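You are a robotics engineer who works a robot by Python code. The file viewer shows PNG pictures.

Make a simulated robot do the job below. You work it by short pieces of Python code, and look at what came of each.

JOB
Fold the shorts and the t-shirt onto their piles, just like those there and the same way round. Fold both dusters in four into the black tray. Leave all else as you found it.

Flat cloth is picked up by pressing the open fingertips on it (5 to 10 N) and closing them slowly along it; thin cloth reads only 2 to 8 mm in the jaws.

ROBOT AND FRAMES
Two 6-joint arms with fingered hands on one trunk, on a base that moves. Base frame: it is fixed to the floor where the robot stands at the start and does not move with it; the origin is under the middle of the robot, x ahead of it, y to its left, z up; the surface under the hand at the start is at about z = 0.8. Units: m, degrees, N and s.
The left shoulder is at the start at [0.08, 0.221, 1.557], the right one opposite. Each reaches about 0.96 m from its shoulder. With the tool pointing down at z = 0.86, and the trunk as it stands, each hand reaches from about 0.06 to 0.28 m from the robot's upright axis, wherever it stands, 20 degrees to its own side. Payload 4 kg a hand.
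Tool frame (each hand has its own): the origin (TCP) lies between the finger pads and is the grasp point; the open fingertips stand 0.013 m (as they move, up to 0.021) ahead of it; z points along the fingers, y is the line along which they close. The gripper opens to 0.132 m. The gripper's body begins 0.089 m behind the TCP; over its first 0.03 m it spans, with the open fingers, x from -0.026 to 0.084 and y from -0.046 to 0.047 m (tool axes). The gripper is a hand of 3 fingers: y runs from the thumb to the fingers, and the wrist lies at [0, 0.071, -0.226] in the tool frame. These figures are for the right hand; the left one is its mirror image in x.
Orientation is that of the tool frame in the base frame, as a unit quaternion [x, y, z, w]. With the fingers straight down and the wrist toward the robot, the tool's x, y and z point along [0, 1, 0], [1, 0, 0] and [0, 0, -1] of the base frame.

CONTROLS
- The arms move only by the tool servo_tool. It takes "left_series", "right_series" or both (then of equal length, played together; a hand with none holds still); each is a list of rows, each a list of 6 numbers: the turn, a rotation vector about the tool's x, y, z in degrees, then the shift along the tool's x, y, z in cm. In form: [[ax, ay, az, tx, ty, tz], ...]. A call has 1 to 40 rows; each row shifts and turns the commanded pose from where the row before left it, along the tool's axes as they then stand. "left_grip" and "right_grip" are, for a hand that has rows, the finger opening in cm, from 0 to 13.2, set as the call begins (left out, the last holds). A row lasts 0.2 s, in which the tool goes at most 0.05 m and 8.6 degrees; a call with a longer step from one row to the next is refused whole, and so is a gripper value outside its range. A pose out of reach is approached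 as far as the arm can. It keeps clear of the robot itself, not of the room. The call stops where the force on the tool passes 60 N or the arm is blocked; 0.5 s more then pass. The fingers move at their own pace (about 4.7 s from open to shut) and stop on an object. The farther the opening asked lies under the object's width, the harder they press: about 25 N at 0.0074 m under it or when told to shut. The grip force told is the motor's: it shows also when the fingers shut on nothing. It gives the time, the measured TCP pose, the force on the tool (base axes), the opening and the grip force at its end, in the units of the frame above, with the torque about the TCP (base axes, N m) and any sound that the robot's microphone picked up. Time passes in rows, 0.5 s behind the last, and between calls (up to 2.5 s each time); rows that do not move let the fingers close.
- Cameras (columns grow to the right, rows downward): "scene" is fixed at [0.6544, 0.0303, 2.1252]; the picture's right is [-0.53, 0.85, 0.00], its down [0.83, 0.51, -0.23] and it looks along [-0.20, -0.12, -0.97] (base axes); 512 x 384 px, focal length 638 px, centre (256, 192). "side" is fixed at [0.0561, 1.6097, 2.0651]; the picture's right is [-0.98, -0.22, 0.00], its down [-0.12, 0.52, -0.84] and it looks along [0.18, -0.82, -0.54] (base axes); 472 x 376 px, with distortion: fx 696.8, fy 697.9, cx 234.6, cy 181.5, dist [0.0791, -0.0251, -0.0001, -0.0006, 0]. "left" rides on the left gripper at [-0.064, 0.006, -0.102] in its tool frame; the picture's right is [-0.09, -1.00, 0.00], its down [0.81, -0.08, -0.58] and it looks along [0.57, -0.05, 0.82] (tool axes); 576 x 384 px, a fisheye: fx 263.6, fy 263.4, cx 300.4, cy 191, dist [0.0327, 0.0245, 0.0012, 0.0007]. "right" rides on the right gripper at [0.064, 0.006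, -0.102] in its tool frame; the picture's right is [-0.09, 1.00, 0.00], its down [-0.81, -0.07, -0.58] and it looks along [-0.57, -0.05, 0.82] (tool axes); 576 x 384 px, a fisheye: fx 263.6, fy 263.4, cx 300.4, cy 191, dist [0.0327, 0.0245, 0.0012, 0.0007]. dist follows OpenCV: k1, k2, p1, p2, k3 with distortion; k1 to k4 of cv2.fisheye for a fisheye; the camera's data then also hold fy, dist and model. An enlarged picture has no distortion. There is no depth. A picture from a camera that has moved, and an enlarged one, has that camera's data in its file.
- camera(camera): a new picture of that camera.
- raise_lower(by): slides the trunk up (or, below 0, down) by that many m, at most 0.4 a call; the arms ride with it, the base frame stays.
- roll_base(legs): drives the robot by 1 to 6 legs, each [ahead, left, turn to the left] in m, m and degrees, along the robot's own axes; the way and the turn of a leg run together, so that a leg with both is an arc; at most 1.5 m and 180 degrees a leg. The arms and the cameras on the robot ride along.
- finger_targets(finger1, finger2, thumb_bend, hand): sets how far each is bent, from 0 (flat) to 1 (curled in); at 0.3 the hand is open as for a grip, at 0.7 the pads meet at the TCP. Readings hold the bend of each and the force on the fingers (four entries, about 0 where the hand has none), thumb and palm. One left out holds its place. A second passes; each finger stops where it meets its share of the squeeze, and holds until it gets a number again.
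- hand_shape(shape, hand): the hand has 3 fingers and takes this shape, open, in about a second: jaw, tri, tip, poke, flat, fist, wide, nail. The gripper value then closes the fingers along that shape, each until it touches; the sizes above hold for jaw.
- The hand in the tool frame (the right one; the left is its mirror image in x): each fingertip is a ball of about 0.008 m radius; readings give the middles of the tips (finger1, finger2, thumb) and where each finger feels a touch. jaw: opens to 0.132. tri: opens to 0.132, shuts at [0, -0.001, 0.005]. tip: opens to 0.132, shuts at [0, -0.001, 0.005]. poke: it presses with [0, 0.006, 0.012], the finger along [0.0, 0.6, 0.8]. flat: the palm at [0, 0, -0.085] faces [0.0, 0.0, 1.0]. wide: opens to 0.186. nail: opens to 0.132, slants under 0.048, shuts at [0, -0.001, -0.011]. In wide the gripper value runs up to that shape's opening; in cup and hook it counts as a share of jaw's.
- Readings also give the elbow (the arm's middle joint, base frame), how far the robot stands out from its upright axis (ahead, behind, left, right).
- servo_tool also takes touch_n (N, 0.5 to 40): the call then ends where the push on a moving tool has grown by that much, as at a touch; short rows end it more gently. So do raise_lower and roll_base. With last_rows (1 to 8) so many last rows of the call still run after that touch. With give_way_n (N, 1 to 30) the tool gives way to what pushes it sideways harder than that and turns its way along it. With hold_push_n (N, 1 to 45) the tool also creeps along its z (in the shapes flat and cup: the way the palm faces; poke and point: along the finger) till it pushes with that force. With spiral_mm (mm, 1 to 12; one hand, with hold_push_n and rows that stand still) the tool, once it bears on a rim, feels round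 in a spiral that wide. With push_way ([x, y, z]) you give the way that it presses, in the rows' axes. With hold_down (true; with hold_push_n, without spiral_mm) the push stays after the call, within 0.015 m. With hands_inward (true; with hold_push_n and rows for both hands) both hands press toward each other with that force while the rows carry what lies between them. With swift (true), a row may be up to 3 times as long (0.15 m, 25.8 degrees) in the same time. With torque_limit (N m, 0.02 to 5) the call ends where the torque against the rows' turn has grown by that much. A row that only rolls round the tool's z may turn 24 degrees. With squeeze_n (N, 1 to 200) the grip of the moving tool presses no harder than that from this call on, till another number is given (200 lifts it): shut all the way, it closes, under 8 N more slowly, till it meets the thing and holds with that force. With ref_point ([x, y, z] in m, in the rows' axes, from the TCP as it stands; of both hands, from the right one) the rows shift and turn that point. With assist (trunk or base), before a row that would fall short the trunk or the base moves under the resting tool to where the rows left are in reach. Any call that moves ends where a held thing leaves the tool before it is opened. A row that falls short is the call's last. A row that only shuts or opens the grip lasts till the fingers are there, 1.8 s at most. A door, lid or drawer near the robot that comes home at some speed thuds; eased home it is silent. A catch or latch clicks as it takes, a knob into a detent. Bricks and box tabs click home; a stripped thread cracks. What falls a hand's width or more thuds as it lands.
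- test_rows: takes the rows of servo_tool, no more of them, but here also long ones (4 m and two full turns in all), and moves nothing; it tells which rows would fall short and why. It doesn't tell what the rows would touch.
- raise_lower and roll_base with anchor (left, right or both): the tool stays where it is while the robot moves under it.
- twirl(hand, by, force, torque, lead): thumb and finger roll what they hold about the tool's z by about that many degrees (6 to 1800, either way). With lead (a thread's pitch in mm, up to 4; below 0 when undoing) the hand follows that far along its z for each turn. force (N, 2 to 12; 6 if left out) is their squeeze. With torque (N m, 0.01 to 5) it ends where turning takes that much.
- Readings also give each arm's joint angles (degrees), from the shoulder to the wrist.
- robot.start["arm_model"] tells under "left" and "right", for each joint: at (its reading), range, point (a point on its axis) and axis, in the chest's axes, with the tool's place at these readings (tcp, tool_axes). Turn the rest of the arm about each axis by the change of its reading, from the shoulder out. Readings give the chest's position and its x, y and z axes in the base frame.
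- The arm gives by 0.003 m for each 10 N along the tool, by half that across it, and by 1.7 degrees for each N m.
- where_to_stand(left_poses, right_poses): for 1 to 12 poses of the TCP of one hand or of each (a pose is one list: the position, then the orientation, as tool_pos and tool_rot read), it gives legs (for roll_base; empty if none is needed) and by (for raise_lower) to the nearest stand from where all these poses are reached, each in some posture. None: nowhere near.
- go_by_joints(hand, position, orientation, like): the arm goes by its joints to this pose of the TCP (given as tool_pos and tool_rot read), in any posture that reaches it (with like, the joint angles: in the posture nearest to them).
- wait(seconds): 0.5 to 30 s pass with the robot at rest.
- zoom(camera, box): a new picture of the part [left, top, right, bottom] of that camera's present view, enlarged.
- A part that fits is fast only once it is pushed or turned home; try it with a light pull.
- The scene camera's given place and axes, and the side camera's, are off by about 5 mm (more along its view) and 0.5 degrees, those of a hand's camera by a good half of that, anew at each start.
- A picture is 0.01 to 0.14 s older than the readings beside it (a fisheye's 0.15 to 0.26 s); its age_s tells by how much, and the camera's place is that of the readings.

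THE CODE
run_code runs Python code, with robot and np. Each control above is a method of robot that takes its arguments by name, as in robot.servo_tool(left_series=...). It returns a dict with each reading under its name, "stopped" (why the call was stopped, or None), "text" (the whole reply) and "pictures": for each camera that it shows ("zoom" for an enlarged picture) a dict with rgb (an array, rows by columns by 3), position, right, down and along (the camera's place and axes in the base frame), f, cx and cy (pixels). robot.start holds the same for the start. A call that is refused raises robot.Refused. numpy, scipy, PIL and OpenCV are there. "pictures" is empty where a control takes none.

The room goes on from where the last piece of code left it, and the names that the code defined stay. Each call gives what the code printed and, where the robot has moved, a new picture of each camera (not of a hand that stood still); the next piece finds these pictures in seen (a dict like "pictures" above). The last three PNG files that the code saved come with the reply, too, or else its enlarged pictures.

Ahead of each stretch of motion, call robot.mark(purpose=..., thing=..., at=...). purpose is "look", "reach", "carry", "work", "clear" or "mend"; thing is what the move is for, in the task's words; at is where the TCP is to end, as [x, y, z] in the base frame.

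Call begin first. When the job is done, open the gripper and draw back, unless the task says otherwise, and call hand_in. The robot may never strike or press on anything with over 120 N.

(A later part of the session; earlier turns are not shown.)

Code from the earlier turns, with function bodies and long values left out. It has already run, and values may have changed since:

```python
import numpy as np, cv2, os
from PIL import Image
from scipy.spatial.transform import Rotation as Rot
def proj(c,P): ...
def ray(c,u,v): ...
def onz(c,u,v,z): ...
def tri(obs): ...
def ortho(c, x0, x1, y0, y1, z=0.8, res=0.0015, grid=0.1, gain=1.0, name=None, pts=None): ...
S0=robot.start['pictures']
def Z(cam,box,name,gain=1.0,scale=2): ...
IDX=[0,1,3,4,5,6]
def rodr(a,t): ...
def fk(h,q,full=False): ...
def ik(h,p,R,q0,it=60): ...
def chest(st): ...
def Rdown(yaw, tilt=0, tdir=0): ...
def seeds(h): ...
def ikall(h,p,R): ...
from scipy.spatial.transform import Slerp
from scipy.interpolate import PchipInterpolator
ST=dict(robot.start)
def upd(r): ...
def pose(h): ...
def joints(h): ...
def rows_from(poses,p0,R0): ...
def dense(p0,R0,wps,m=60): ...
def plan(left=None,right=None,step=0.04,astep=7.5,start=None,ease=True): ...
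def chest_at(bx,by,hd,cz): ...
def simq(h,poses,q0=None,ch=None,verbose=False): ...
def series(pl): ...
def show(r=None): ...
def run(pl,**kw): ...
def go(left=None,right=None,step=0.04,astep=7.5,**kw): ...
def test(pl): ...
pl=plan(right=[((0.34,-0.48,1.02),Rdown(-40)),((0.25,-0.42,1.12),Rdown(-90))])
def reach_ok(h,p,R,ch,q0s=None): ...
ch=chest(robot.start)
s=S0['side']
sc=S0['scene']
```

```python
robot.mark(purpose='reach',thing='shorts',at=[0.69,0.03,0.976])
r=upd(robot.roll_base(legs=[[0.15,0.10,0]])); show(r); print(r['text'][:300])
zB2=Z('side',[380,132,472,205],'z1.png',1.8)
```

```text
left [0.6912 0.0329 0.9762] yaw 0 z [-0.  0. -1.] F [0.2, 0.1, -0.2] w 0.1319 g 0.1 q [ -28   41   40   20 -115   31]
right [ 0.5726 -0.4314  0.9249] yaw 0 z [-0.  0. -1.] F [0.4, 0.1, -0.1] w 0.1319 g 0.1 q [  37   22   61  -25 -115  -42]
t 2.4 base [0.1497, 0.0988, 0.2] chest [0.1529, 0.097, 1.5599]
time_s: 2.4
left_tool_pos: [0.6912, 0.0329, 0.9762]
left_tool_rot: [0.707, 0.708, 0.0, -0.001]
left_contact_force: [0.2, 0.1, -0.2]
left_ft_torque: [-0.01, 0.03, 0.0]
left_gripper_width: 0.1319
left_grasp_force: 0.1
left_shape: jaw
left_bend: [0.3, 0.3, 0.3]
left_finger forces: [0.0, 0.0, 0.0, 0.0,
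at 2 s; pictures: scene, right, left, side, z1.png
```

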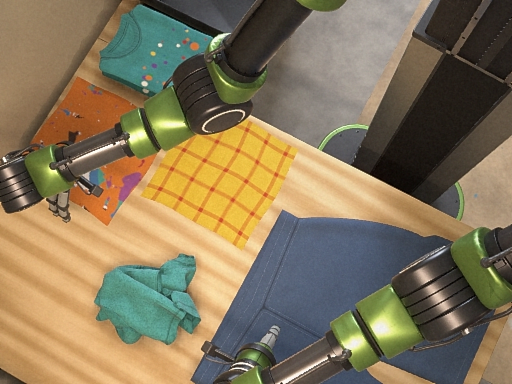

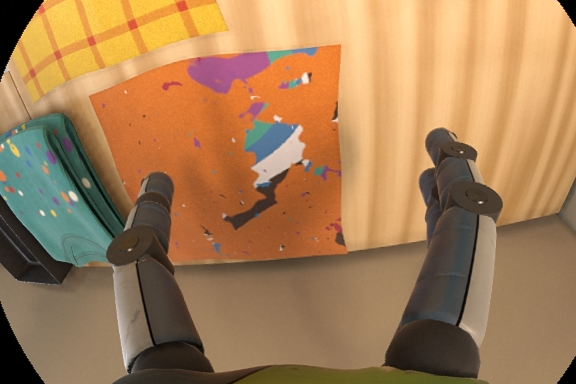

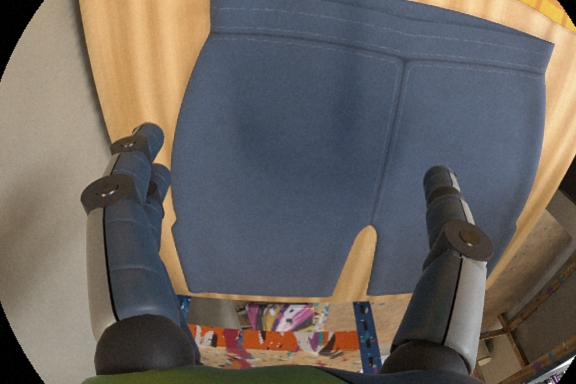

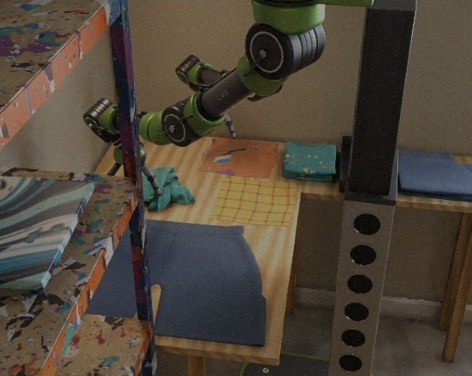

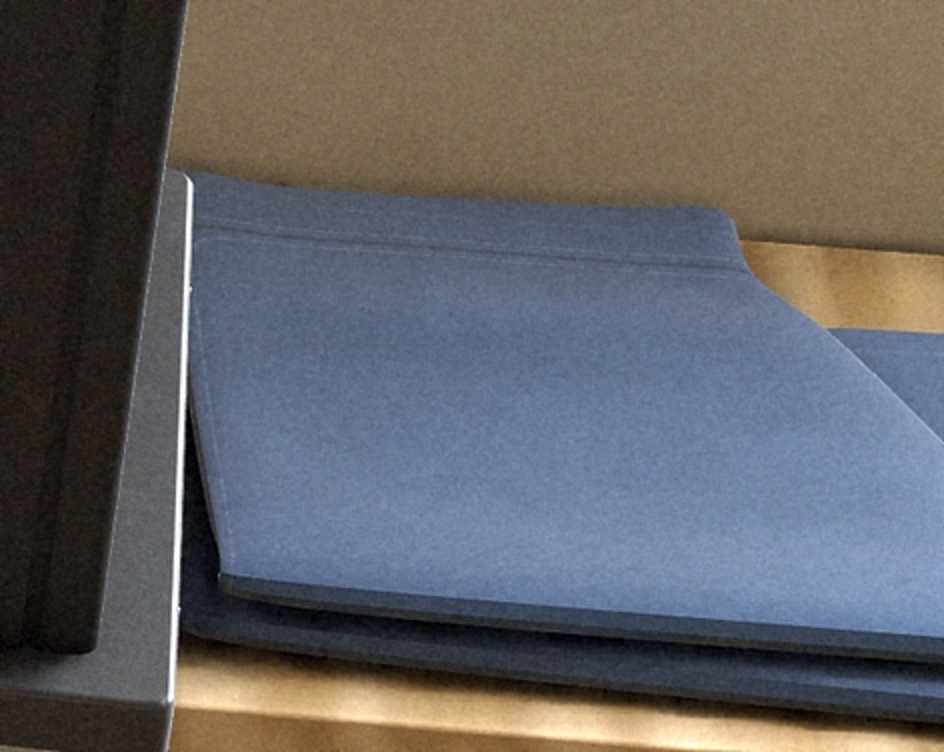

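```python
S1=dict(seen)
zB3=Z('side',[392,140,462,175],'z1.png',1.9)
for nm,(u,v) in dict(wL=(185,171),wR=(730,208),foldL=(220,574),foldRim=(944,636),hem=(830,328),lowL=(185,632)).items():
    print(nm,[onz(zB2,u/2,v/2,z).round(3) for z in (0.81,0.83,0.85)])
print('table edge near',onz(zB2,200/2,703/2,0.8).round(3),onz(zB2,900/2,745/2,0.8).round(3),'far',onz(zB2,750/2,240/2,0.8).round(3),onz(zB2,940/2,251/2,0.8).round(3))
ortho(S1['left'],0.2,1.0,-0.15,0.55,name='o1.png',res=0.001,grid=0.05)
ortho(S1['scene'],0.1,1.0,-0.7,0.5,name='o2.png',res=0.0012)
```

```text
wL [array([-0.044, -0.658,  0.81 ]), array([-0.043, -0.622,  0.83 ]), array([-0.041, -0.585,  0.85 ])]
wR [array([-0.229, -0.672,  0.81 ]), array([-0.225, -0.636,  0.83 ]), array([-0.22, -0.6 ,  0.85])]
foldL [array([-0.062, -0.397,  0.81 ]), array([-0.06 , -0.365,  0.83 ]), array([-0.058, -0.333,  0.85 ])]
foldRim [array([-0.285, -0.409,  0.81 ]), array([-0.28 , -0.377,  0.83 ]), array([-0.274, -0.345,  0.85 ])]
hem [array([-0.259, -0.596,  0.81 ]), array([-0.254, -0.561,  0.83 ]), array([-0.249, -0.526,  0.85 ])]
lowL [array([-0.051, -0.36 ,  0.81 ]), array([-0.05 , -0.329,  0.83 ]), array([-0.048, -0.297,  0.85 ])]
table edge near [-0.058 -0.336  0.8  ] [-0.271 -0.359  0.8  ] far [-0.238 -0.669  0.8  ] [-0.301 -0.676  0.8  ]
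at 2 s; pictures: z1.png, o1.png, o2.png
```

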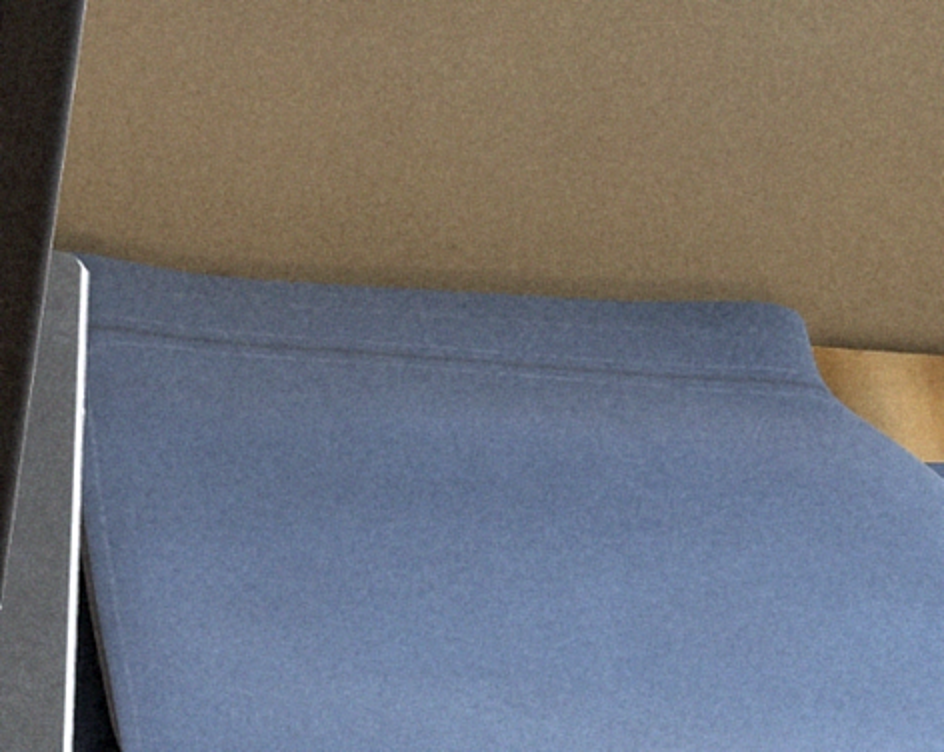

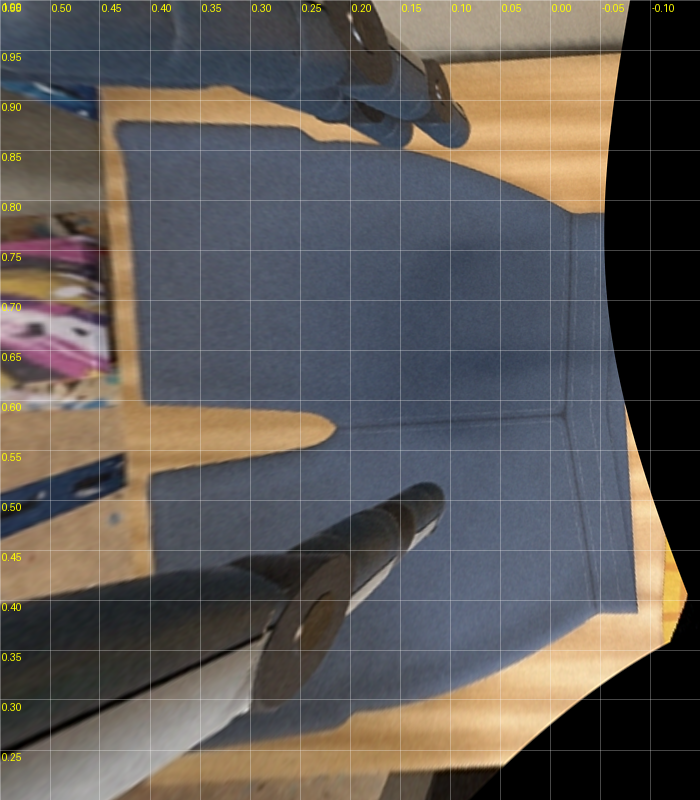

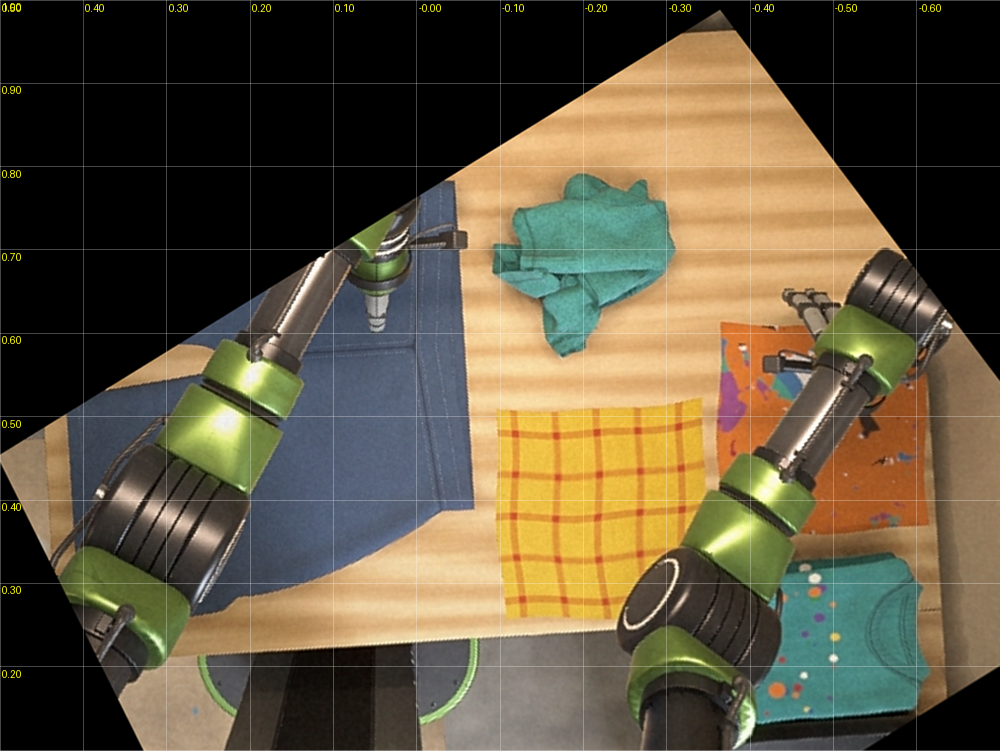

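```python
zG=Z('side',[70,0,230,376],'z1.png',2.0,2)
zH=Z('left',[150,270,420,380],'z2.png',1.2,2)
print(zG['rgb'].shape,zH['rgb'].shape)
Image.fromarray(S0['left']['rgb'][290:384,170:400]).resize((920,376),Image.BICUBIC).save('z3.png')
```

```text
(376, 472, 3) (576, 576, 3)
at 2 s; pictures: z1.png, z2.png, z3.png
```

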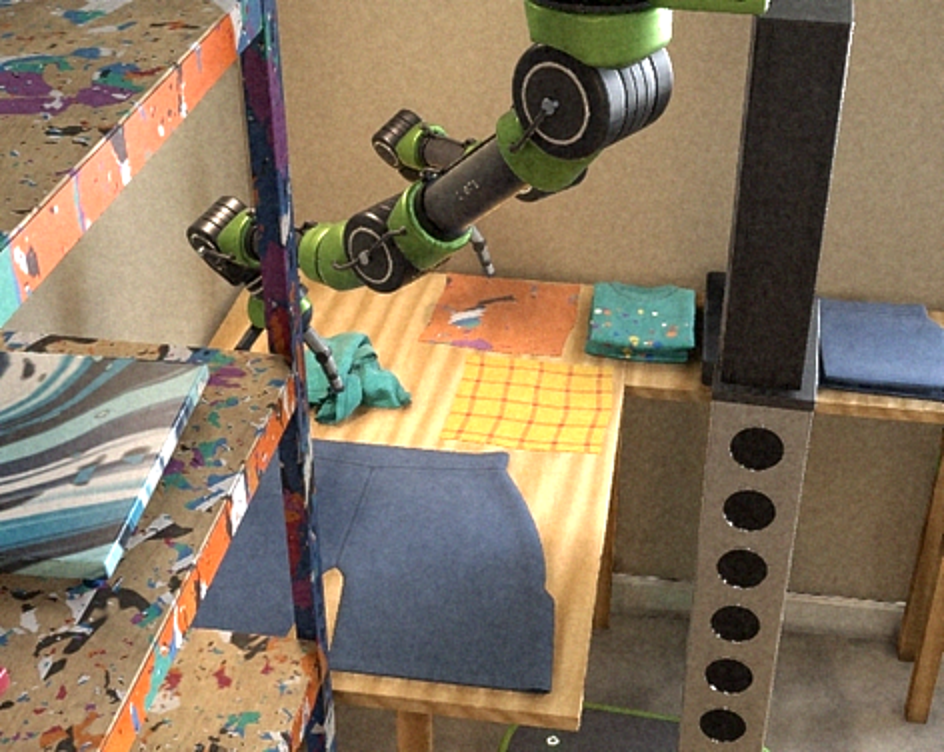

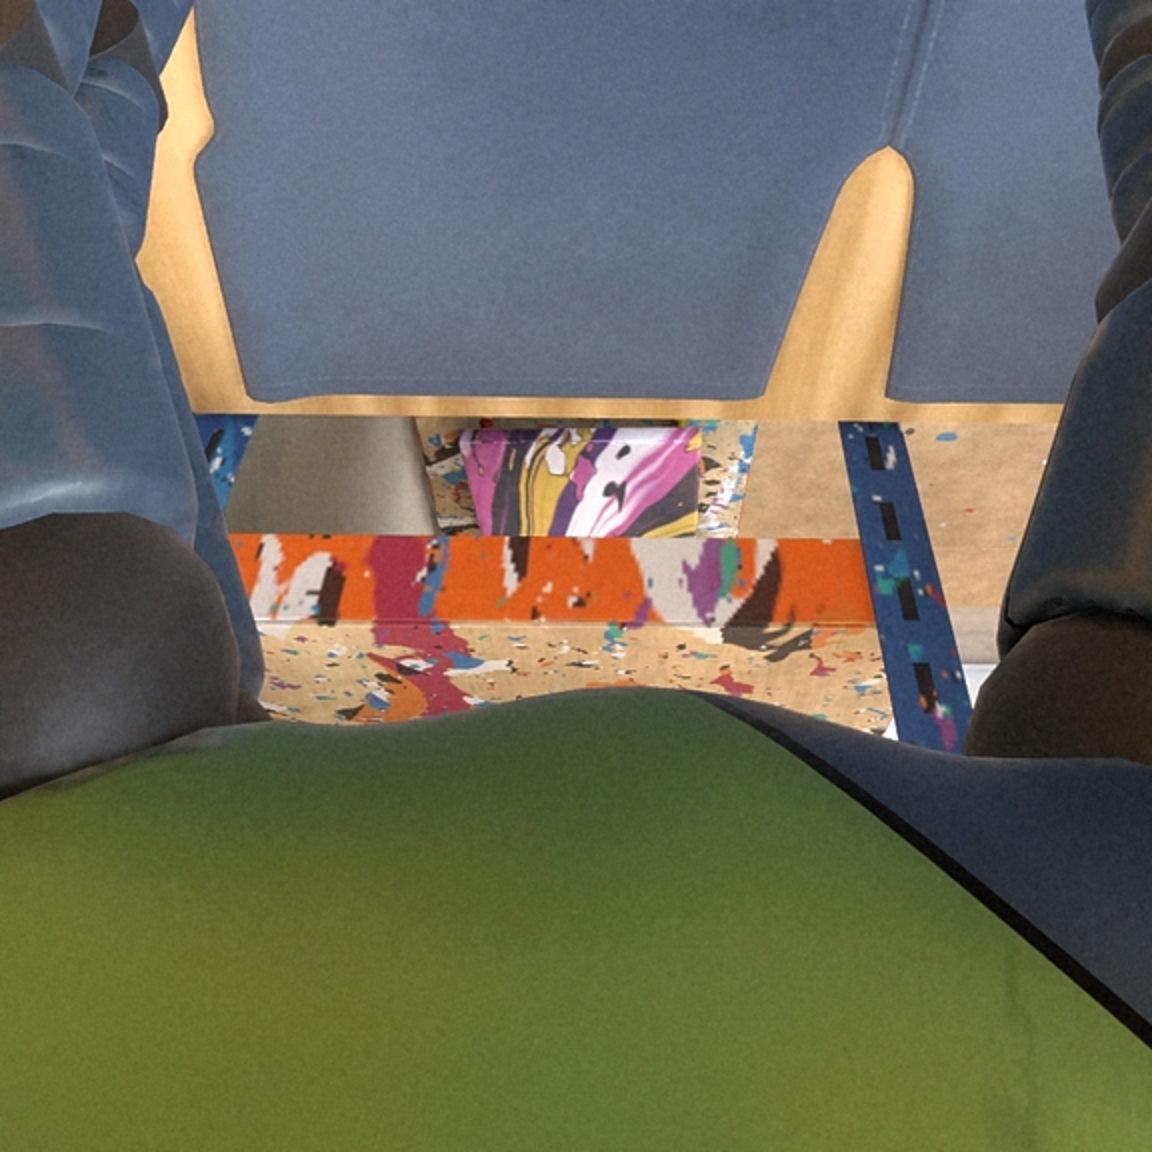

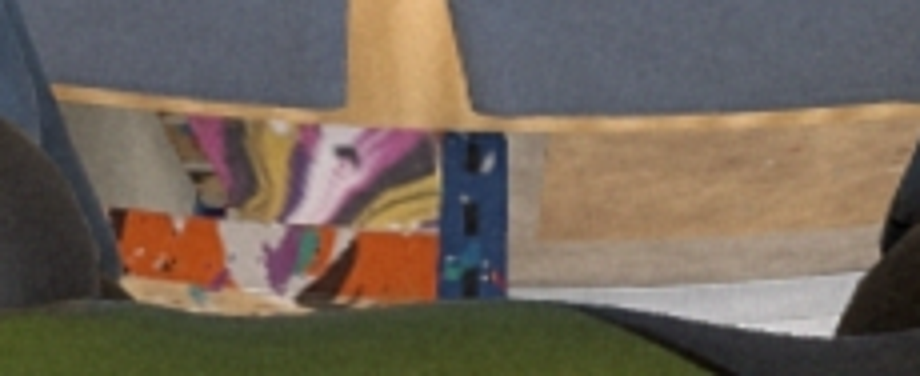

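```python
L0=S0['left']
print('teal spot on beam',tri([(zH,728/2,568/2),(L0,170+308/4,290+250/4)]))
print('teal spot on post',tri([(zH,890/2,598/2),(L0,170+462/4,290+272/4)]))
print('board corner',tri([(zH,876/2,625/2),(zG,312/2,645/2)]))
for u,v in ((300,358),(255,0),(312,645)):
    d=ray(zG,u/2,v/2); print((zG['position']+d*(0.51-zG['position'][1])/d[1]).round(3))
for nm,(u,v) in dict(farhem=(250,400),farin=(766,396),nearin=(886,397),crotch=(888,147),edgeL=(195,413),edgeR=(1060,420)).items():
    print(nm,onz(zH,u/2,v/2,0.802).round(4))
for nm,(u,v) in dict(farwaist=(97,95),nearwaist=(436,92),crotch=(267,263)).items(): print(nm,onz(L0,u,v,0.803).round(4))
```

```text
teal spot on beam (array([0.61113668, 0.45716972, 0.86757716]), [0.0004571247806301388, 0.00045712478063009274])
teal spot on post (array([0.52602313, 0.45969924, 0.8754347 ]), [0.0026047036506302943, 0.0026047036506304634])
board corner (array([0.53146276, 0.46112799, 0.88971327]), [0.003927048379776895, 0.0039270483797772295])
[0.492 0.51  1.328]
[0.505 0.51  1.685]
[0.507 0.51  0.941]
farhem [0.8775 0.4341 0.802 ]
farin [0.5928 0.4037 0.802 ]
nearin [0.5264 0.3985 0.802 ]
crotch [0.5724 0.2145 0.802 ]
edgeL [0.9106 0.45   0.802 ]
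edgeR [0.4218 0.4118 0.802 ]
farwaist [ 0.7903 -0.0584  0.803 ]
nearwaist [ 0.3936 -0.087   0.803 ]
crotch [0.5718 0.2089 0.803 ]
at 2 s; pictures: none, as the robot has not moved
```

```python
pl=plan(left=[((0.755,0.17,0.985),Rdown(95)),((0.845,0.368,1.0),Rdown(171))],
        right=[((0.665,-0.24,0.955),Rdown(92)),((0.755,-0.035,1.0),Rdown(180))],step=0.045,astep=8.3)
for h in pl:
    Q,E,W=simq(h,pl[h]); print(h,len(Q),E.max().round(4)); 
    for i in range(0,len(Q),3): print('  ',pl[h][i][0].round(3),Q[i].round().astype(int),W[i][2].round(2),W[i][4].round(2))
    print('  ',Q[-1].round())
test(pl)
```

```text
left 24 0.0
   [0.693 0.037 0.976] [ -29   43   35   21 -112   35] [0.48 0.2  1.31] [0.76 0.04 1.2 ]
   [0.707 0.067 0.978] [ -23   37   47   31 -108   55] [0.46 0.23 1.28] [0.77 0.1  1.2 ]
   [0.723 0.101 0.98 ] [ -18   31   57   37 -101   73] [0.44 0.26 1.26] [0.77 0.16 1.21]
   [0.74  0.138 0.983] [-14  27  65  39 -92  90] [0.42 0.29 1.24] [0.76 0.21 1.21]
   [0.759 0.178 0.986] [ -9  23  70  38 -81 106] [0.41 0.3  1.23] [0.75 0.25 1.21]
   [0.781 0.226 0.989] [ -5  22  73  33 -73 121] [0.4  0.32 1.22] [0.75 0.29 1.21]
   [0.805 0.28  0.993] [ -1  23  73  26 -65 136] [0.41 0.33 1.22] [0.75 0.32 1.22]
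   [0.831 0.338 0.998] [  3  25  70  16 -58 153] [0.42 0.34 1.23] [0.76 0.36 1.22]
   [  5.  27.  67.  10. -55. 163.]
right 24 0.0
   [ 0.577 -0.424  0.926] [  37   24   58  -26 -113  -44] [ 0.38 -0.22  1.23] [ 0.65 -0.42  1.15]
   [ 0.6   -0.377  0.932] [  29   19   67  -33 -108  -60] [ 0.37 -0.18  1.22] [ 0.66 -0.35  1.16]
   [ 0.623 -0.329  0.94 ] [  21   14   75  -38 -102  -75] [ 0.35 -0.15  1.21] [ 0.67 -0.27  1.17]
   [ 0.646 -0.28   0.948] [ 13  11  81 -39 -94 -89] [ 0.33 -0.13  1.2 ] [ 0.67 -0.21  1.17]
   [ 0.67  -0.23   0.957] [   7    8   86  -38  -85 -103] [ 0.32 -0.12  1.2 ] [ 0.66 -0.16  1.18]
   [ 0.694 -0.175  0.968] [   1    7   89  -34  -76 -118] [ 0.31 -0.11  1.19] [ 0.66 -0.11  1.19]
   [ 0.719 -0.12   0.98 ] [  -4    8   90  -26  -68 -137] [ 0.32 -0.1   1.19] [ 0.66 -0.08  1.21]
   [ 0.743 -0.064  0.993] [  -8   10   89  -14  -62 -158] [ 0.33 -0.1   1.2 ] [ 0.67 -0.05  1.22]
   [  -9.   12.   88.   -6.  -61. -169.]
every row is in reach
left fingertips at the last pose, as now bent (base frame): [[0.772, 0.393, 0.995], [0.768, 0.369, 0.995], [0.918, 0.358, 0.996]]
right fingertips at the last pose, as now bent (base frame): [[0.68, -0.046, 0.994], [0.68, -0.022, 0.994], [0.829, -0.034, 0.995]]
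at 2 s; pictures: scene, side
```

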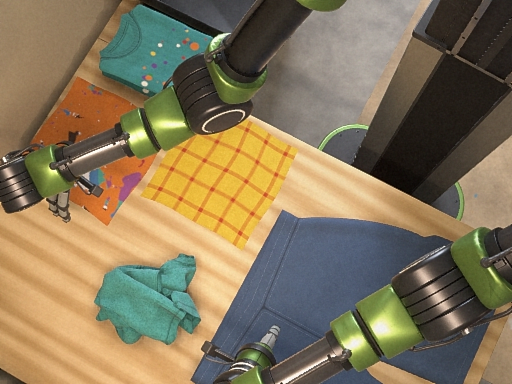

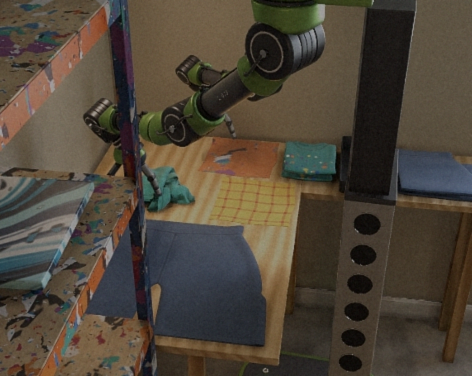

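```python
robot.mark(purpose='reach',thing='shorts',at=[0.84,0.355,0.87])
r=go(left=[((0.755,0.165,0.985),Rdown(95)),((0.84,0.355,1.0),Rdown(173))],
     right=[((0.665,-0.24,0.955),Rdown(92)),((0.755,-0.035,1.0),Rdown(177))],step=0.045,astep=8.3,left_grip=4.0,right_grip=4.0)
show(r)
if not r['stopped']:
    r=upd(robot.raise_lower(by=-0.12)); show(r)
print(ST['left_fingertips'],ST['right_fingertips'],ST['left_bend'])
```

```text
left [0.838  0.3572 0.999 ] yaw 173 z [-0.   -0.01 -1.  ] F [0.2, 0.0, -0.3] w 0.0403 g 0.0 q [  5  25  69   9 -55 166]
right [ 0.7541 -0.0334  0.9994] yaw 177 z [-0.   -0.01 -1.  ] F [0.3, 0.2, 0.2] w 0.0389 g 0.0 q [ -11   12   88  -11  -62 -164]
t 8.5 base [0.1496, 0.0988, 0.2] chest [0.1527, 0.1005, 1.5599]
left [0.8384 0.3566 0.8796] yaw 173 z [-0.   -0.01 -1.  ] F [0.5, -0.4, 0.0] w 0.0403 g 0.1 q [  5  25  69   9 -56 166]
right [ 0.7542 -0.0331  0.8797] yaw 177 z [-0.   -0.01 -1.  ] F [0.5, 0.2, 0.5] w 0.0389 g 0.1 q [ -11   12   88  -11  -62 -164]
t 10.5 base [0.1496, 0.0988, 0.2] chest [0.1526, 0.1005, 1.4394]
[[-0.0119, 0.0282, 0.0049], [0.0116, 0.0286, 0.005], [0.0, -0.0293, 0.0037]] [[0.0127, 0.0269, 0.0043], [-0.0126, 0.0279, 0.0047], [0.0001, -0.0296, 0.0047]] [0.58, 0.58, 0.58]
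at 11 s; pictures: scene, right, left, side
```

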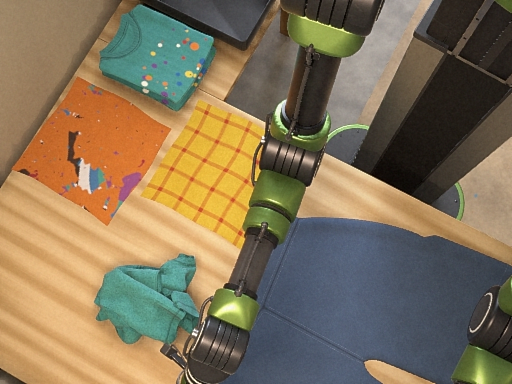

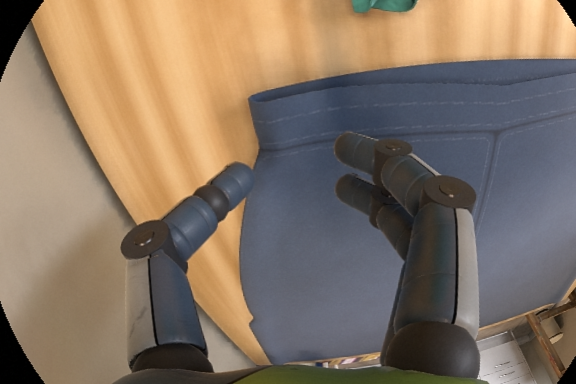

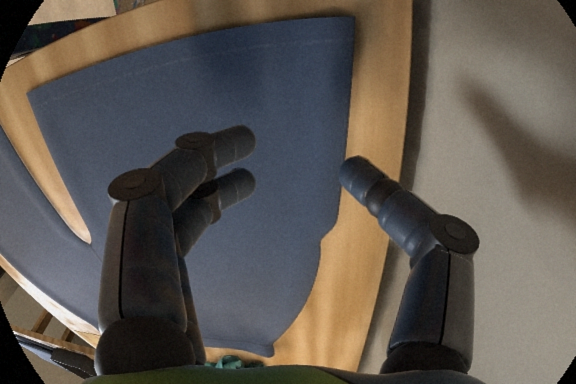

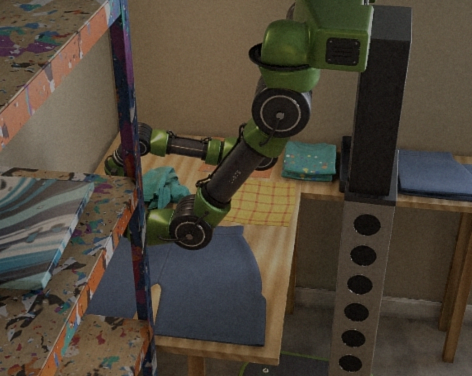

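```python
S2=dict(seen)
print('hem corner',tri([(S2['left'],354,17),(zH,250/2,400/2)]))
print('inner hem corner',tri([(S2['left'],27,92),(zH,766/2,396/2)]))
print('waist corner',tri([(S2['right'],248,97),(L0,97,95)]))
print('waist seam',tri([(S2['right'],497,131),(L0,259,133),(S1['left'],405,60)]))
def tips(h):
    p,R=pose(h); return [p+R@np.array(t) for t in ST[h+'_fingertips']]
ortho(S2['left'],0.7,0.98,0.22,0.52,name='o1.png',res=0.0005,grid=0.02,pts=tips('left'),z=0.802,gain=1.4)
ortho(S2['right'],0.6,0.9,-0.16,0.14,name='o2.png',res=0.0005,grid=0.02,pts=tips('right'),z=0.802)
print(proj(S2['left'],np.array(tips('left'))).round(),proj(S2['right'],np.array(tips('right'))).round())
```

```text
hem corner (array([0.87421356, 0.42794176, 0.80562206]), [0.0008936353090844328, 0.0008936353090842454])
inner hem corner (array([0.59050968, 0.41120586, 0.79833793]), [0.001099675506971109, 0.001099675506971144])
waist corner (array([ 0.78660013, -0.05876969,  0.80728506]), [0.0007099440076904656, 0.0007099440076905274])
waist seam (array([ 0.58557621, -0.01135068,  0.79839892]), [0.0023334814213005657, 0.0007089684430821839, 0.001694436121730919])
[[240. 148.]
 [241. 191.]
 [361. 182.]] [[359. 146.]
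 [359. 191.]
 [240. 179.]]
at 11 s; pictures: o1.png, o2.png
```

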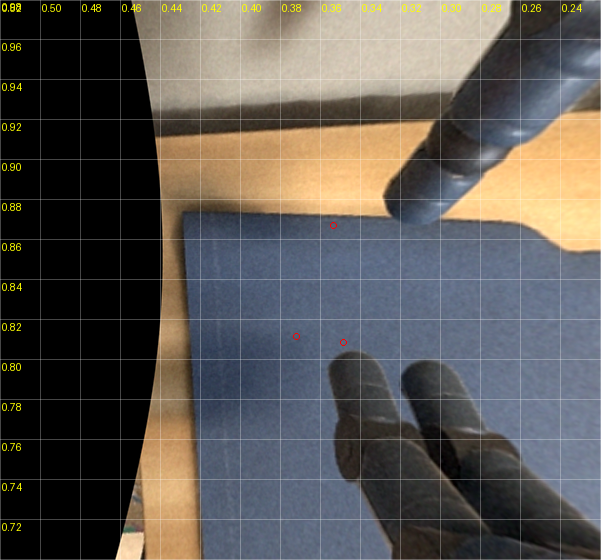

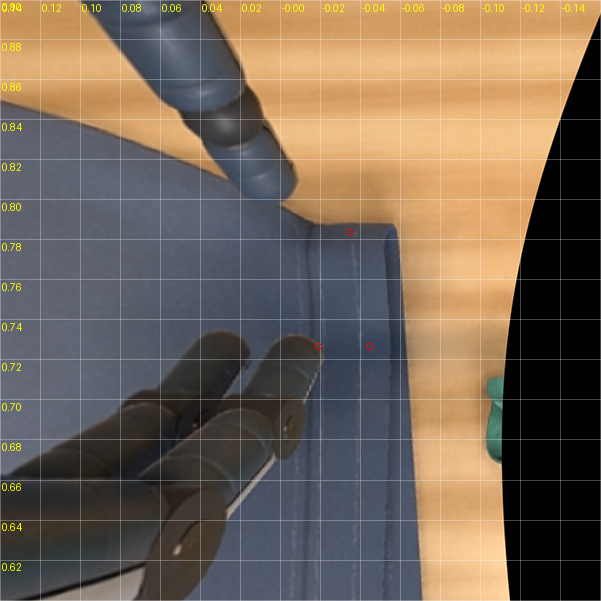

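```python
robot.mark(purpose='reach',thing='shorts',at=[0.835,0.366,0.815])
r=go(left=[((0.835,0.366,0.828),Rdown(174))],right=[((0.751,-0.033,0.828),Rdown(177))],step=0.03); show(r)
dn=[[0,0,0,0,0,0.3]]*8
r=upd(robot.servo_tool(left_series=dn,right_series=dn,touch_n=3)); show(r)
z0=[[0]*6]*5
r=upd(robot.servo_tool(left_series=z0,right_series=z0,hold_push_n=7)); show(r); print(r['text'][:200])
print(ST['left_fingertips'],ST['right_fingertips'],ST['left_finger forces'],ST['right_finger forces'])
```

```text
left [0.835  0.3667 0.8274] yaw 174 z [-0.  0. -1.] F [0.7, 0.1, -0.1] w 0.0403 g 0.0 q [  5  26  60  10 -47 164]
right [ 0.7507 -0.0324  0.8273] yaw 177 z [-0.  0. -1.] F [0.6, 0.5, 0.1] w 0.0389 g 0.1 q [ -11   12   80  -11  -53 -162]
t 11.5 base [0.1496, 0.0988, 0.2] chest [0.1527, 0.1006, 1.4396]
STOPPED: stopped in row 6 (left hand): the force on the tool changed by as much as was asked; the commanded pose now lies on the row's line, as far along as the tool got
left [0.8352 0.3668 0.8169] yaw 174 z [-0.  0. -1.] F [-0.5, -0.4, 1.5] w 0.0406 g 0.1 q [  5  27  57  10 -44 164]
right [ 0.7512 -0.0327  0.8174] yaw 177 z [-0.  0. -1.] F [0.9, -0.2, 1.7] w 0.0389 g 0.1 q [ -11   12   78  -12  -52 -161]
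t 13.2 base [0.1496, 0.0988, 0.2] chest [0.1526, 0.1006, 1.4395]
left [0.835  0.3668 0.8161] yaw 174 z [-0.  0. -1.] F [-1.9, 0.1, 7.5] w 0.0403 g 0.0 q [  5  27  56  10 -44 164]
right [ 0.751  -0.0328  0.8162] yaw 177 z [-0.  0. -1.] F [1.0, 0.7, 6.6] w 0.0403 g 0.1 q [ -11   12   77  -12  -51 -161]
t 14.3 base [0.1496, 0.0988, 0.2] chest [0.1503, 0.1004, 1.4397]
time_s: 14.3
left_tool_pos: [0.835, 0.3668, 0.8161]
left_tool_rot: [-0.669, 0.743, 0.002, 0.0]
left_contact_force: [-1.9, 0.1, 7.5]
left_mean force: [-1.13, -0.07, 4.9]
left_ft_torque: [0.12, 0.18, 0.
[[-0.0119, 0.0282, 0.0049], [0.0116, 0.0286, 0.005], [0.0, -0.0293, 0.0037]] [[0.0115, 0.0285, 0.0048], [-0.0125, 0.0272, 0.0042], [0.0001, -0.0296, 0.0047]] [0.0, 0.0, 0.0, 0.0, 0.0, 0.0] [0.0, 0.0, 0.1, 0.0, 0.0, 0.0]
at 14 s; pictures: scene, right, left, side
```

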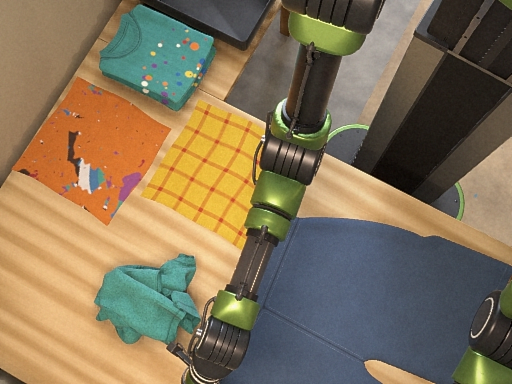

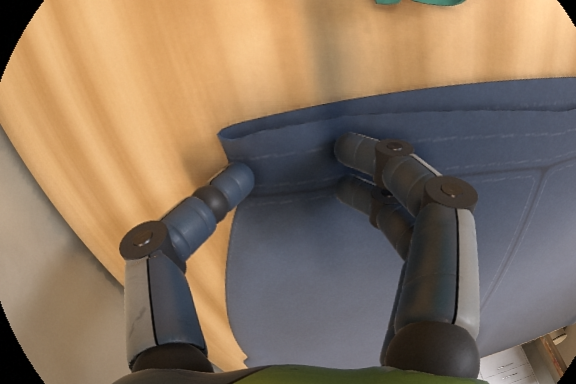

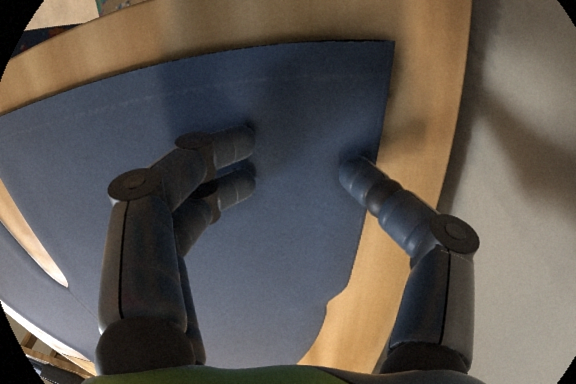

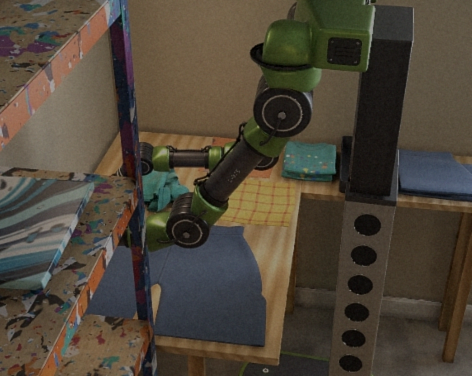

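```python
robot.mark(purpose='work',thing='shorts',at=[0.817,0.368,0.816])
rows=[[0,0,0,0,0.26,0]]*7+[[0]*6]*4
r=upd(robot.servo_tool(left_series=rows,right_series=rows,hold_push_n=7,left_grip=0,right_grip=0)); show(r)
print(ST['left_fingertips'],ST['right_fingertips'],ST['left_finger forces'],ST['right_finger forces'])
a=Z('left',[210,80,400,270],'z1.png',1.8,1.3); b=Z('right',[200,70,390,260],'z2.png',1.3,1.3)
```

```text
left [0.8173 0.3685 0.8159] yaw 174 z [ 0.  0. -1.] F [-0.3, -1.8, 4.5] w 0.0008 g 24.4 q [  6  23  62  10 -46 163]
right [ 0.7325 -0.0313  0.8171] yaw 177 z [-0.  0. -1.] F [0.4, 1.5, 4.2] w 0.0006 g 24.9 q [ -12    9   82  -12  -52 -161]
t 17.3 base [0.1495, 0.0988, 0.2] chest [0.1509, 0.1004, 1.4395]
[[-0.0116, 0.0035, 0.0037], [0.0119, 0.0052, 0.004], [-0.0002, -0.0095, 0.0029]] [[0.0124, 0.0074, 0.0052], [-0.0122, 0.0084, 0.0061], [-0.0001, -0.0113, 0.004]] [0.0, 0.1, 0.0, 0.0, 0.1, 0.0] [0.0, 0.0, 0.0, 0.1, 0.1, 0.0]
at 17 s; pictures: scene, right, left, side, z1.png, z2.png
```

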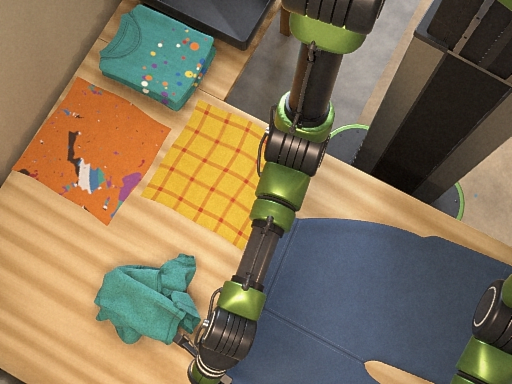

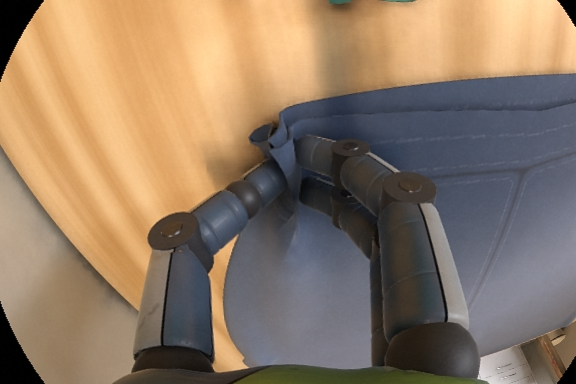

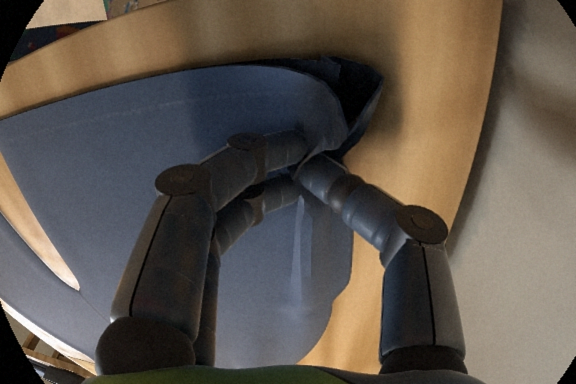

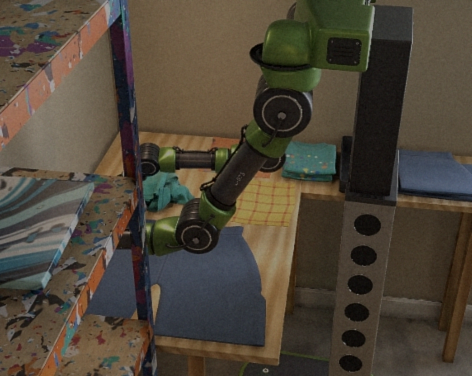

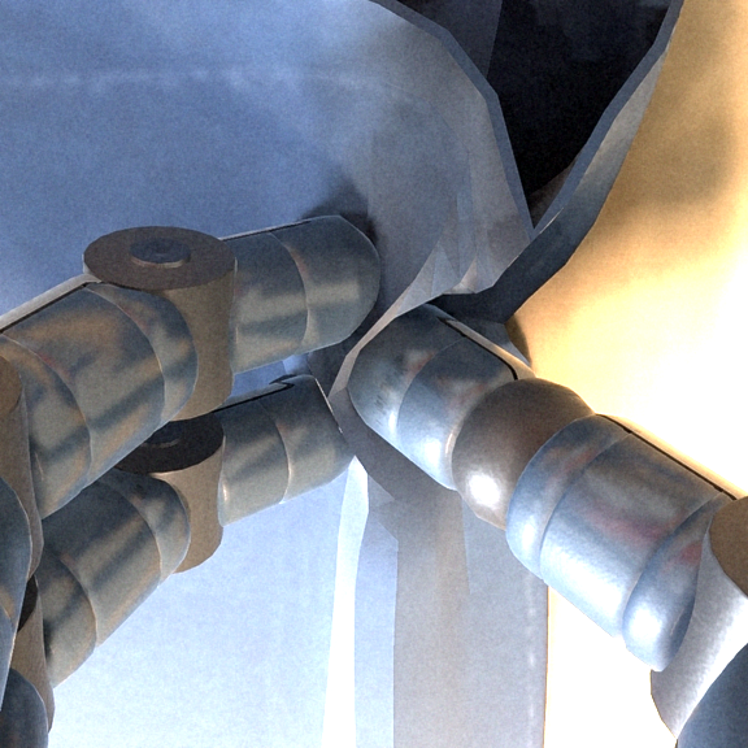

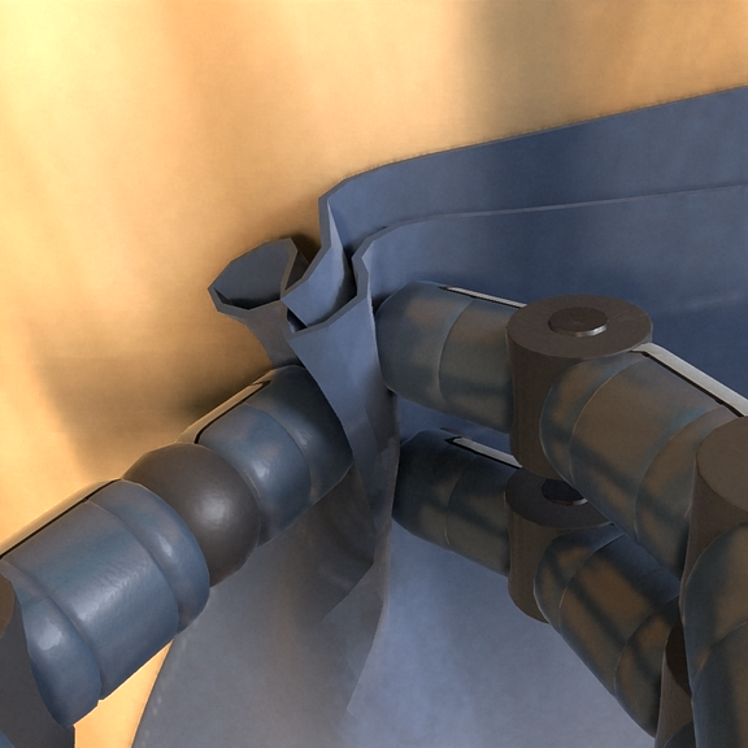

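```python
A0=np.array([0.586,-0.011]); dA=np.array([-0.0626,0.998]); nA=np.array([0.998,0.0626])
def sh(h):
    p=pose(h)[0][:2]-A0; return p@nA,p@dA
print(sh('left'),sh('right'))
tL=sh('left')[1]; tR=sh('right')[1]
def PA(t,s,h): return np.r_[A0+t*dA+s*nA,0.816+h]
up=dict(left=[(PA(tL,0.215,0.07),Rdown(173,4,4)),(PA(tL-0.008,0.10,0.18),Rdown(171,12,4))],right=[(PA(tR,0.132,0.035),Rdown(177,4,4)),(PA(tR,0.10,0.085),Rdown(177,12,4))])
pl=plan(**up,step=0.025)
qe={}
for h in pl:
    Q,E,W=simq(h,pl[h]); print(h,E.max().round(4),Q[-1].round(),W[-1][[2,4]].round(2)); qe[h]=Q[-1]
ch=chest_at(-0.05,0.0863,0.2,1.44)
st0={h:(pl[h][-1][0]-np.r_[0.2*nA,0],pl[h][-1][1]) for h in pl}
dn=dict(left=[(PA(tL,-0.19,0.10),Rdown(174,20,4)),(PA(tL,-0.245,0.018),Rdown(176,25,4))],right=[(PA(tR,-0.122,0.055),Rdown(180,20,4)),(PA(tR,-0.137,0.018),Rdown(182,25,4))])
pl2=plan(**dn,start=st0,step=0.025)
for h in pl2: print(h); simq(h,pl2[h],qe[h],ch,verbose=True)
```

```text
(np.float64(0.25459410000000005), np.float64(0.36426162)) (np.float64(0.1449362200000001), np.float64(-0.029430300000000006))
left 0.0001 [  4.  -4. 125.   8. -70. 167.] [[0.24 0.34 1.06]
 [0.55 0.36 1.2 ]]
right 0.0002 [ -12.   -4.  108.  -13.  -53. -161.] [[ 0.24 -0.1   1.06]
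 [ 0.57 -0.03  1.11]]
left
[0.454 0.339 0.989] [  7  -7 126  12 -68 164] 0.0 elb [0.02 0.31 1.06] wr [0.34 0.35 1.19]
[0.435 0.34  0.974] [  8 -12 127  12 -63 163] 0.0 elb [-0.01  0.3   1.06] wr [0.31 0.35 1.18]
[0.416 0.34  0.958] [  8 -17 128  13 -57 161] 0.0 elb [-0.04  0.3   1.07] wr [0.29 0.35 1.16]
[0.398 0.34  0.942] [  9 -21 128  15 -51 159] 0.0 elb [-0.07  0.29  1.08] wr [0.26 0.34 1.14]
[0.381 0.341 0.924] [  9 -26 127  17 -44 157] 0.0 elb [-0.1   0.29  1.08] wr [0.24 0.34 1.11]
[0.365 0.341 0.906] [ 10 -29 125  19 -38 154] 0.0 elb [-0.12  0.28  1.09] wr [0.22 0.34 1.09]
[0.35  0.34  0.886] [ 11 -32 123  23 -32 150] 0.0 elb [-0.14  0.28  1.1 ] wr [0.2  0.34 1.07]
[0.336 0.339 0.866] [ 11 -35 121  29 -27 144] 0.0001 elb [-0.15  0.27  1.11] wr [0.18 0.34 1.05]
[0.324 0.338 0.845] [ 12 -36 117  37 -21 135] 0.0002 elb [-0.16  0.27  1.11] wr [0.17 0.34 1.02]
[0.319 0.337 0.834] [ 12 -37 115  42 -19 129] 0.0001 elb [-0.16  0.27  1.12] wr [0.16 0.34 1.01]
right
[ 0.486 -0.047  0.899] [ -14   -5  108  -16  -53 -158] 0.0 elb [ 0.04 -0.13  1.06] wr [ 0.37 -0.05  1.1 ]
[ 0.481 -0.047  0.893] [ -15   -7  108  -17  -50 -158] 0.0 elb [ 0.03 -0.14  1.06] wr [ 0.36 -0.05  1.09]
[ 0.477 -0.047  0.888] [ -15   -8  108  -18  -47 -157] 0.0 elb [ 0.02 -0.14  1.06] wr [ 0.35 -0.05  1.09]
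[ 0.472 -0.048  0.881] [ -15  -10  108  -19  -43 -156] 0.0 elb [ 0.01 -0.14  1.06] wr [ 0.34 -0.05  1.08]
[ 0.468 -0.048  0.874] [ -15  -11  108  -20  -40 -155] 0.0 elb [-0.   -0.14  1.06] wr [ 0.33 -0.05  1.06]
[ 0.464 -0.048  0.867] [ -15  -13  107  -21  -36 -154] 0.0 elb [-0.01 -0.15  1.06] wr [ 0.32 -0.05  1.05]
[ 0.46  -0.048  0.858] [ -16  -14  106  -23  -33 -152] 0.0 elb [-0.02 -0.15  1.07] wr [ 0.31 -0.05  1.04]
[ 0.456 -0.049  0.849] [ -16  -15  105  -25  -30 -150] 0.0 elb [-0.03 -0.15  1.07] wr [ 0.3  -0.06  1.03]
[ 0.453 -0.049  0.839] [ -16  -16  103  -28  -27 -147] 0.0 elb [-0.03 -0.15  1.07] wr [ 0.3  -0.06  1.02]
[ 0.451 -0.049  0.834] [ -16  -16  102  -30  -25 -145] 0.0 elb [-0.03 -0.15  1.07] wr [ 0.29 -0.06  1.01]
at 17 s; pictures: none, as the robot has not moved
```

```python
robot.mark(purpose='work',thing='shorts',at=up['left'][-1][0].round(3).tolist())
r=go(**up,step=0.025); show(r)
```

```text
left [0.6634 0.3507 0.9938] yaw 171 z [ 0.21  0.01 -0.98] F [0.7, 0.4, -1.0] w 0.0011 g 25.1 q [  7  -5 125  11 -69 164]
right [ 0.6875 -0.034   0.8986] yaw 177 z [ 0.21  0.02 -0.98] F [0.5, 0.8, -1.0] w 0.0006 g 25.3 q [ -14   -4  108  -16  -53 -159]
t 20.0 base [0.1496, 0.0988, 0.2] chest [0.1507, 0.1004, 1.4396]
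at 20 s; pictures: scene, right, left, side
```

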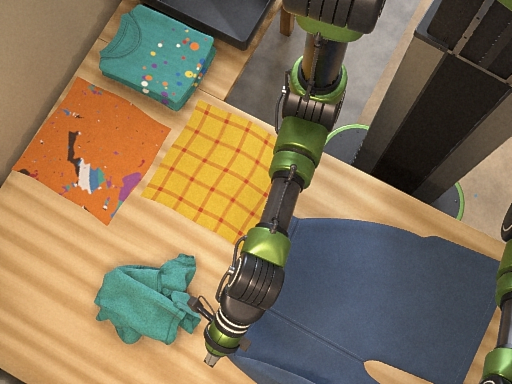

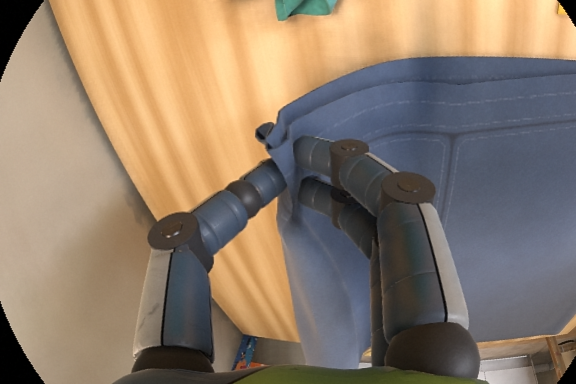

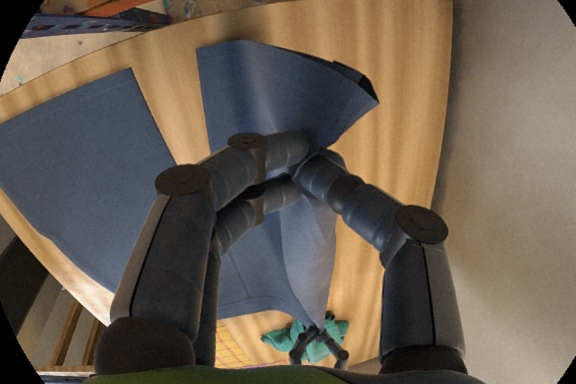

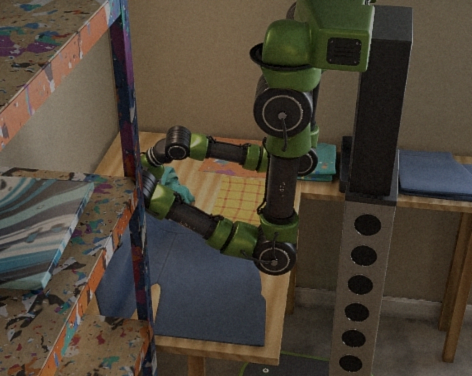

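```python
robot.mark(purpose='work',thing='shorts',at=PA(tL,-0.235,0.035).round(3).tolist())
r=upd(robot.roll_base(legs=[[-0.2,-0.0125,0]])); show(r)
if not r['stopped']:
    r=go(left=[(PA(tL,-0.18,0.11),Rdown(174,20,4)),(PA(tL,-0.232,0.035),Rdown(176,25,4))],right=[(PA(tR,-0.118,0.06),Rdown(180,20,4)),(PA(tR,-0.130,0.03),Rdown(182,25,4))],step=0.025); show(r)
```

```text
left [0.4668 0.3363 0.9926] yaw 171 z [ 0.21  0.01 -0.98] F [0.1, -0.3, -0.7] w 0.0011 g 24.2 q [  7  -5 125  11 -69 164]
right [ 0.4904 -0.0486  0.8982] yaw 177 z [ 0.21  0.02 -0.98] F [0.4, 0.3, -0.5] w 0.0006 g 24.2 q [ -14   -4  108  -16  -54 -159]
t 23.7 base [-0.0488, 0.0865, 0.1] chest [-0.0459, 0.087, 1.4396]
left [0.3366 0.3384 0.8644] yaw 175 z [ 0.41  0.03 -0.91] F [1.0, -1.0, -0.4] w 0.0011 g 25.0 q [ 12 -35 120  31 -24 141]
right [ 0.4567 -0.0485  0.8469] yaw -178 z [ 0.42  0.03 -0.9 ] F [0.1, 0.6, -0.5] w 0.0006 g 24.6 q [ -16  -16  104  -28  -26 -148]
t 26.2 base [-0.0487, 0.0865, 0.1] chest [-0.0486, 0.0866, 1.4396]
at 27 s; pictures: scene, right, left, side
```

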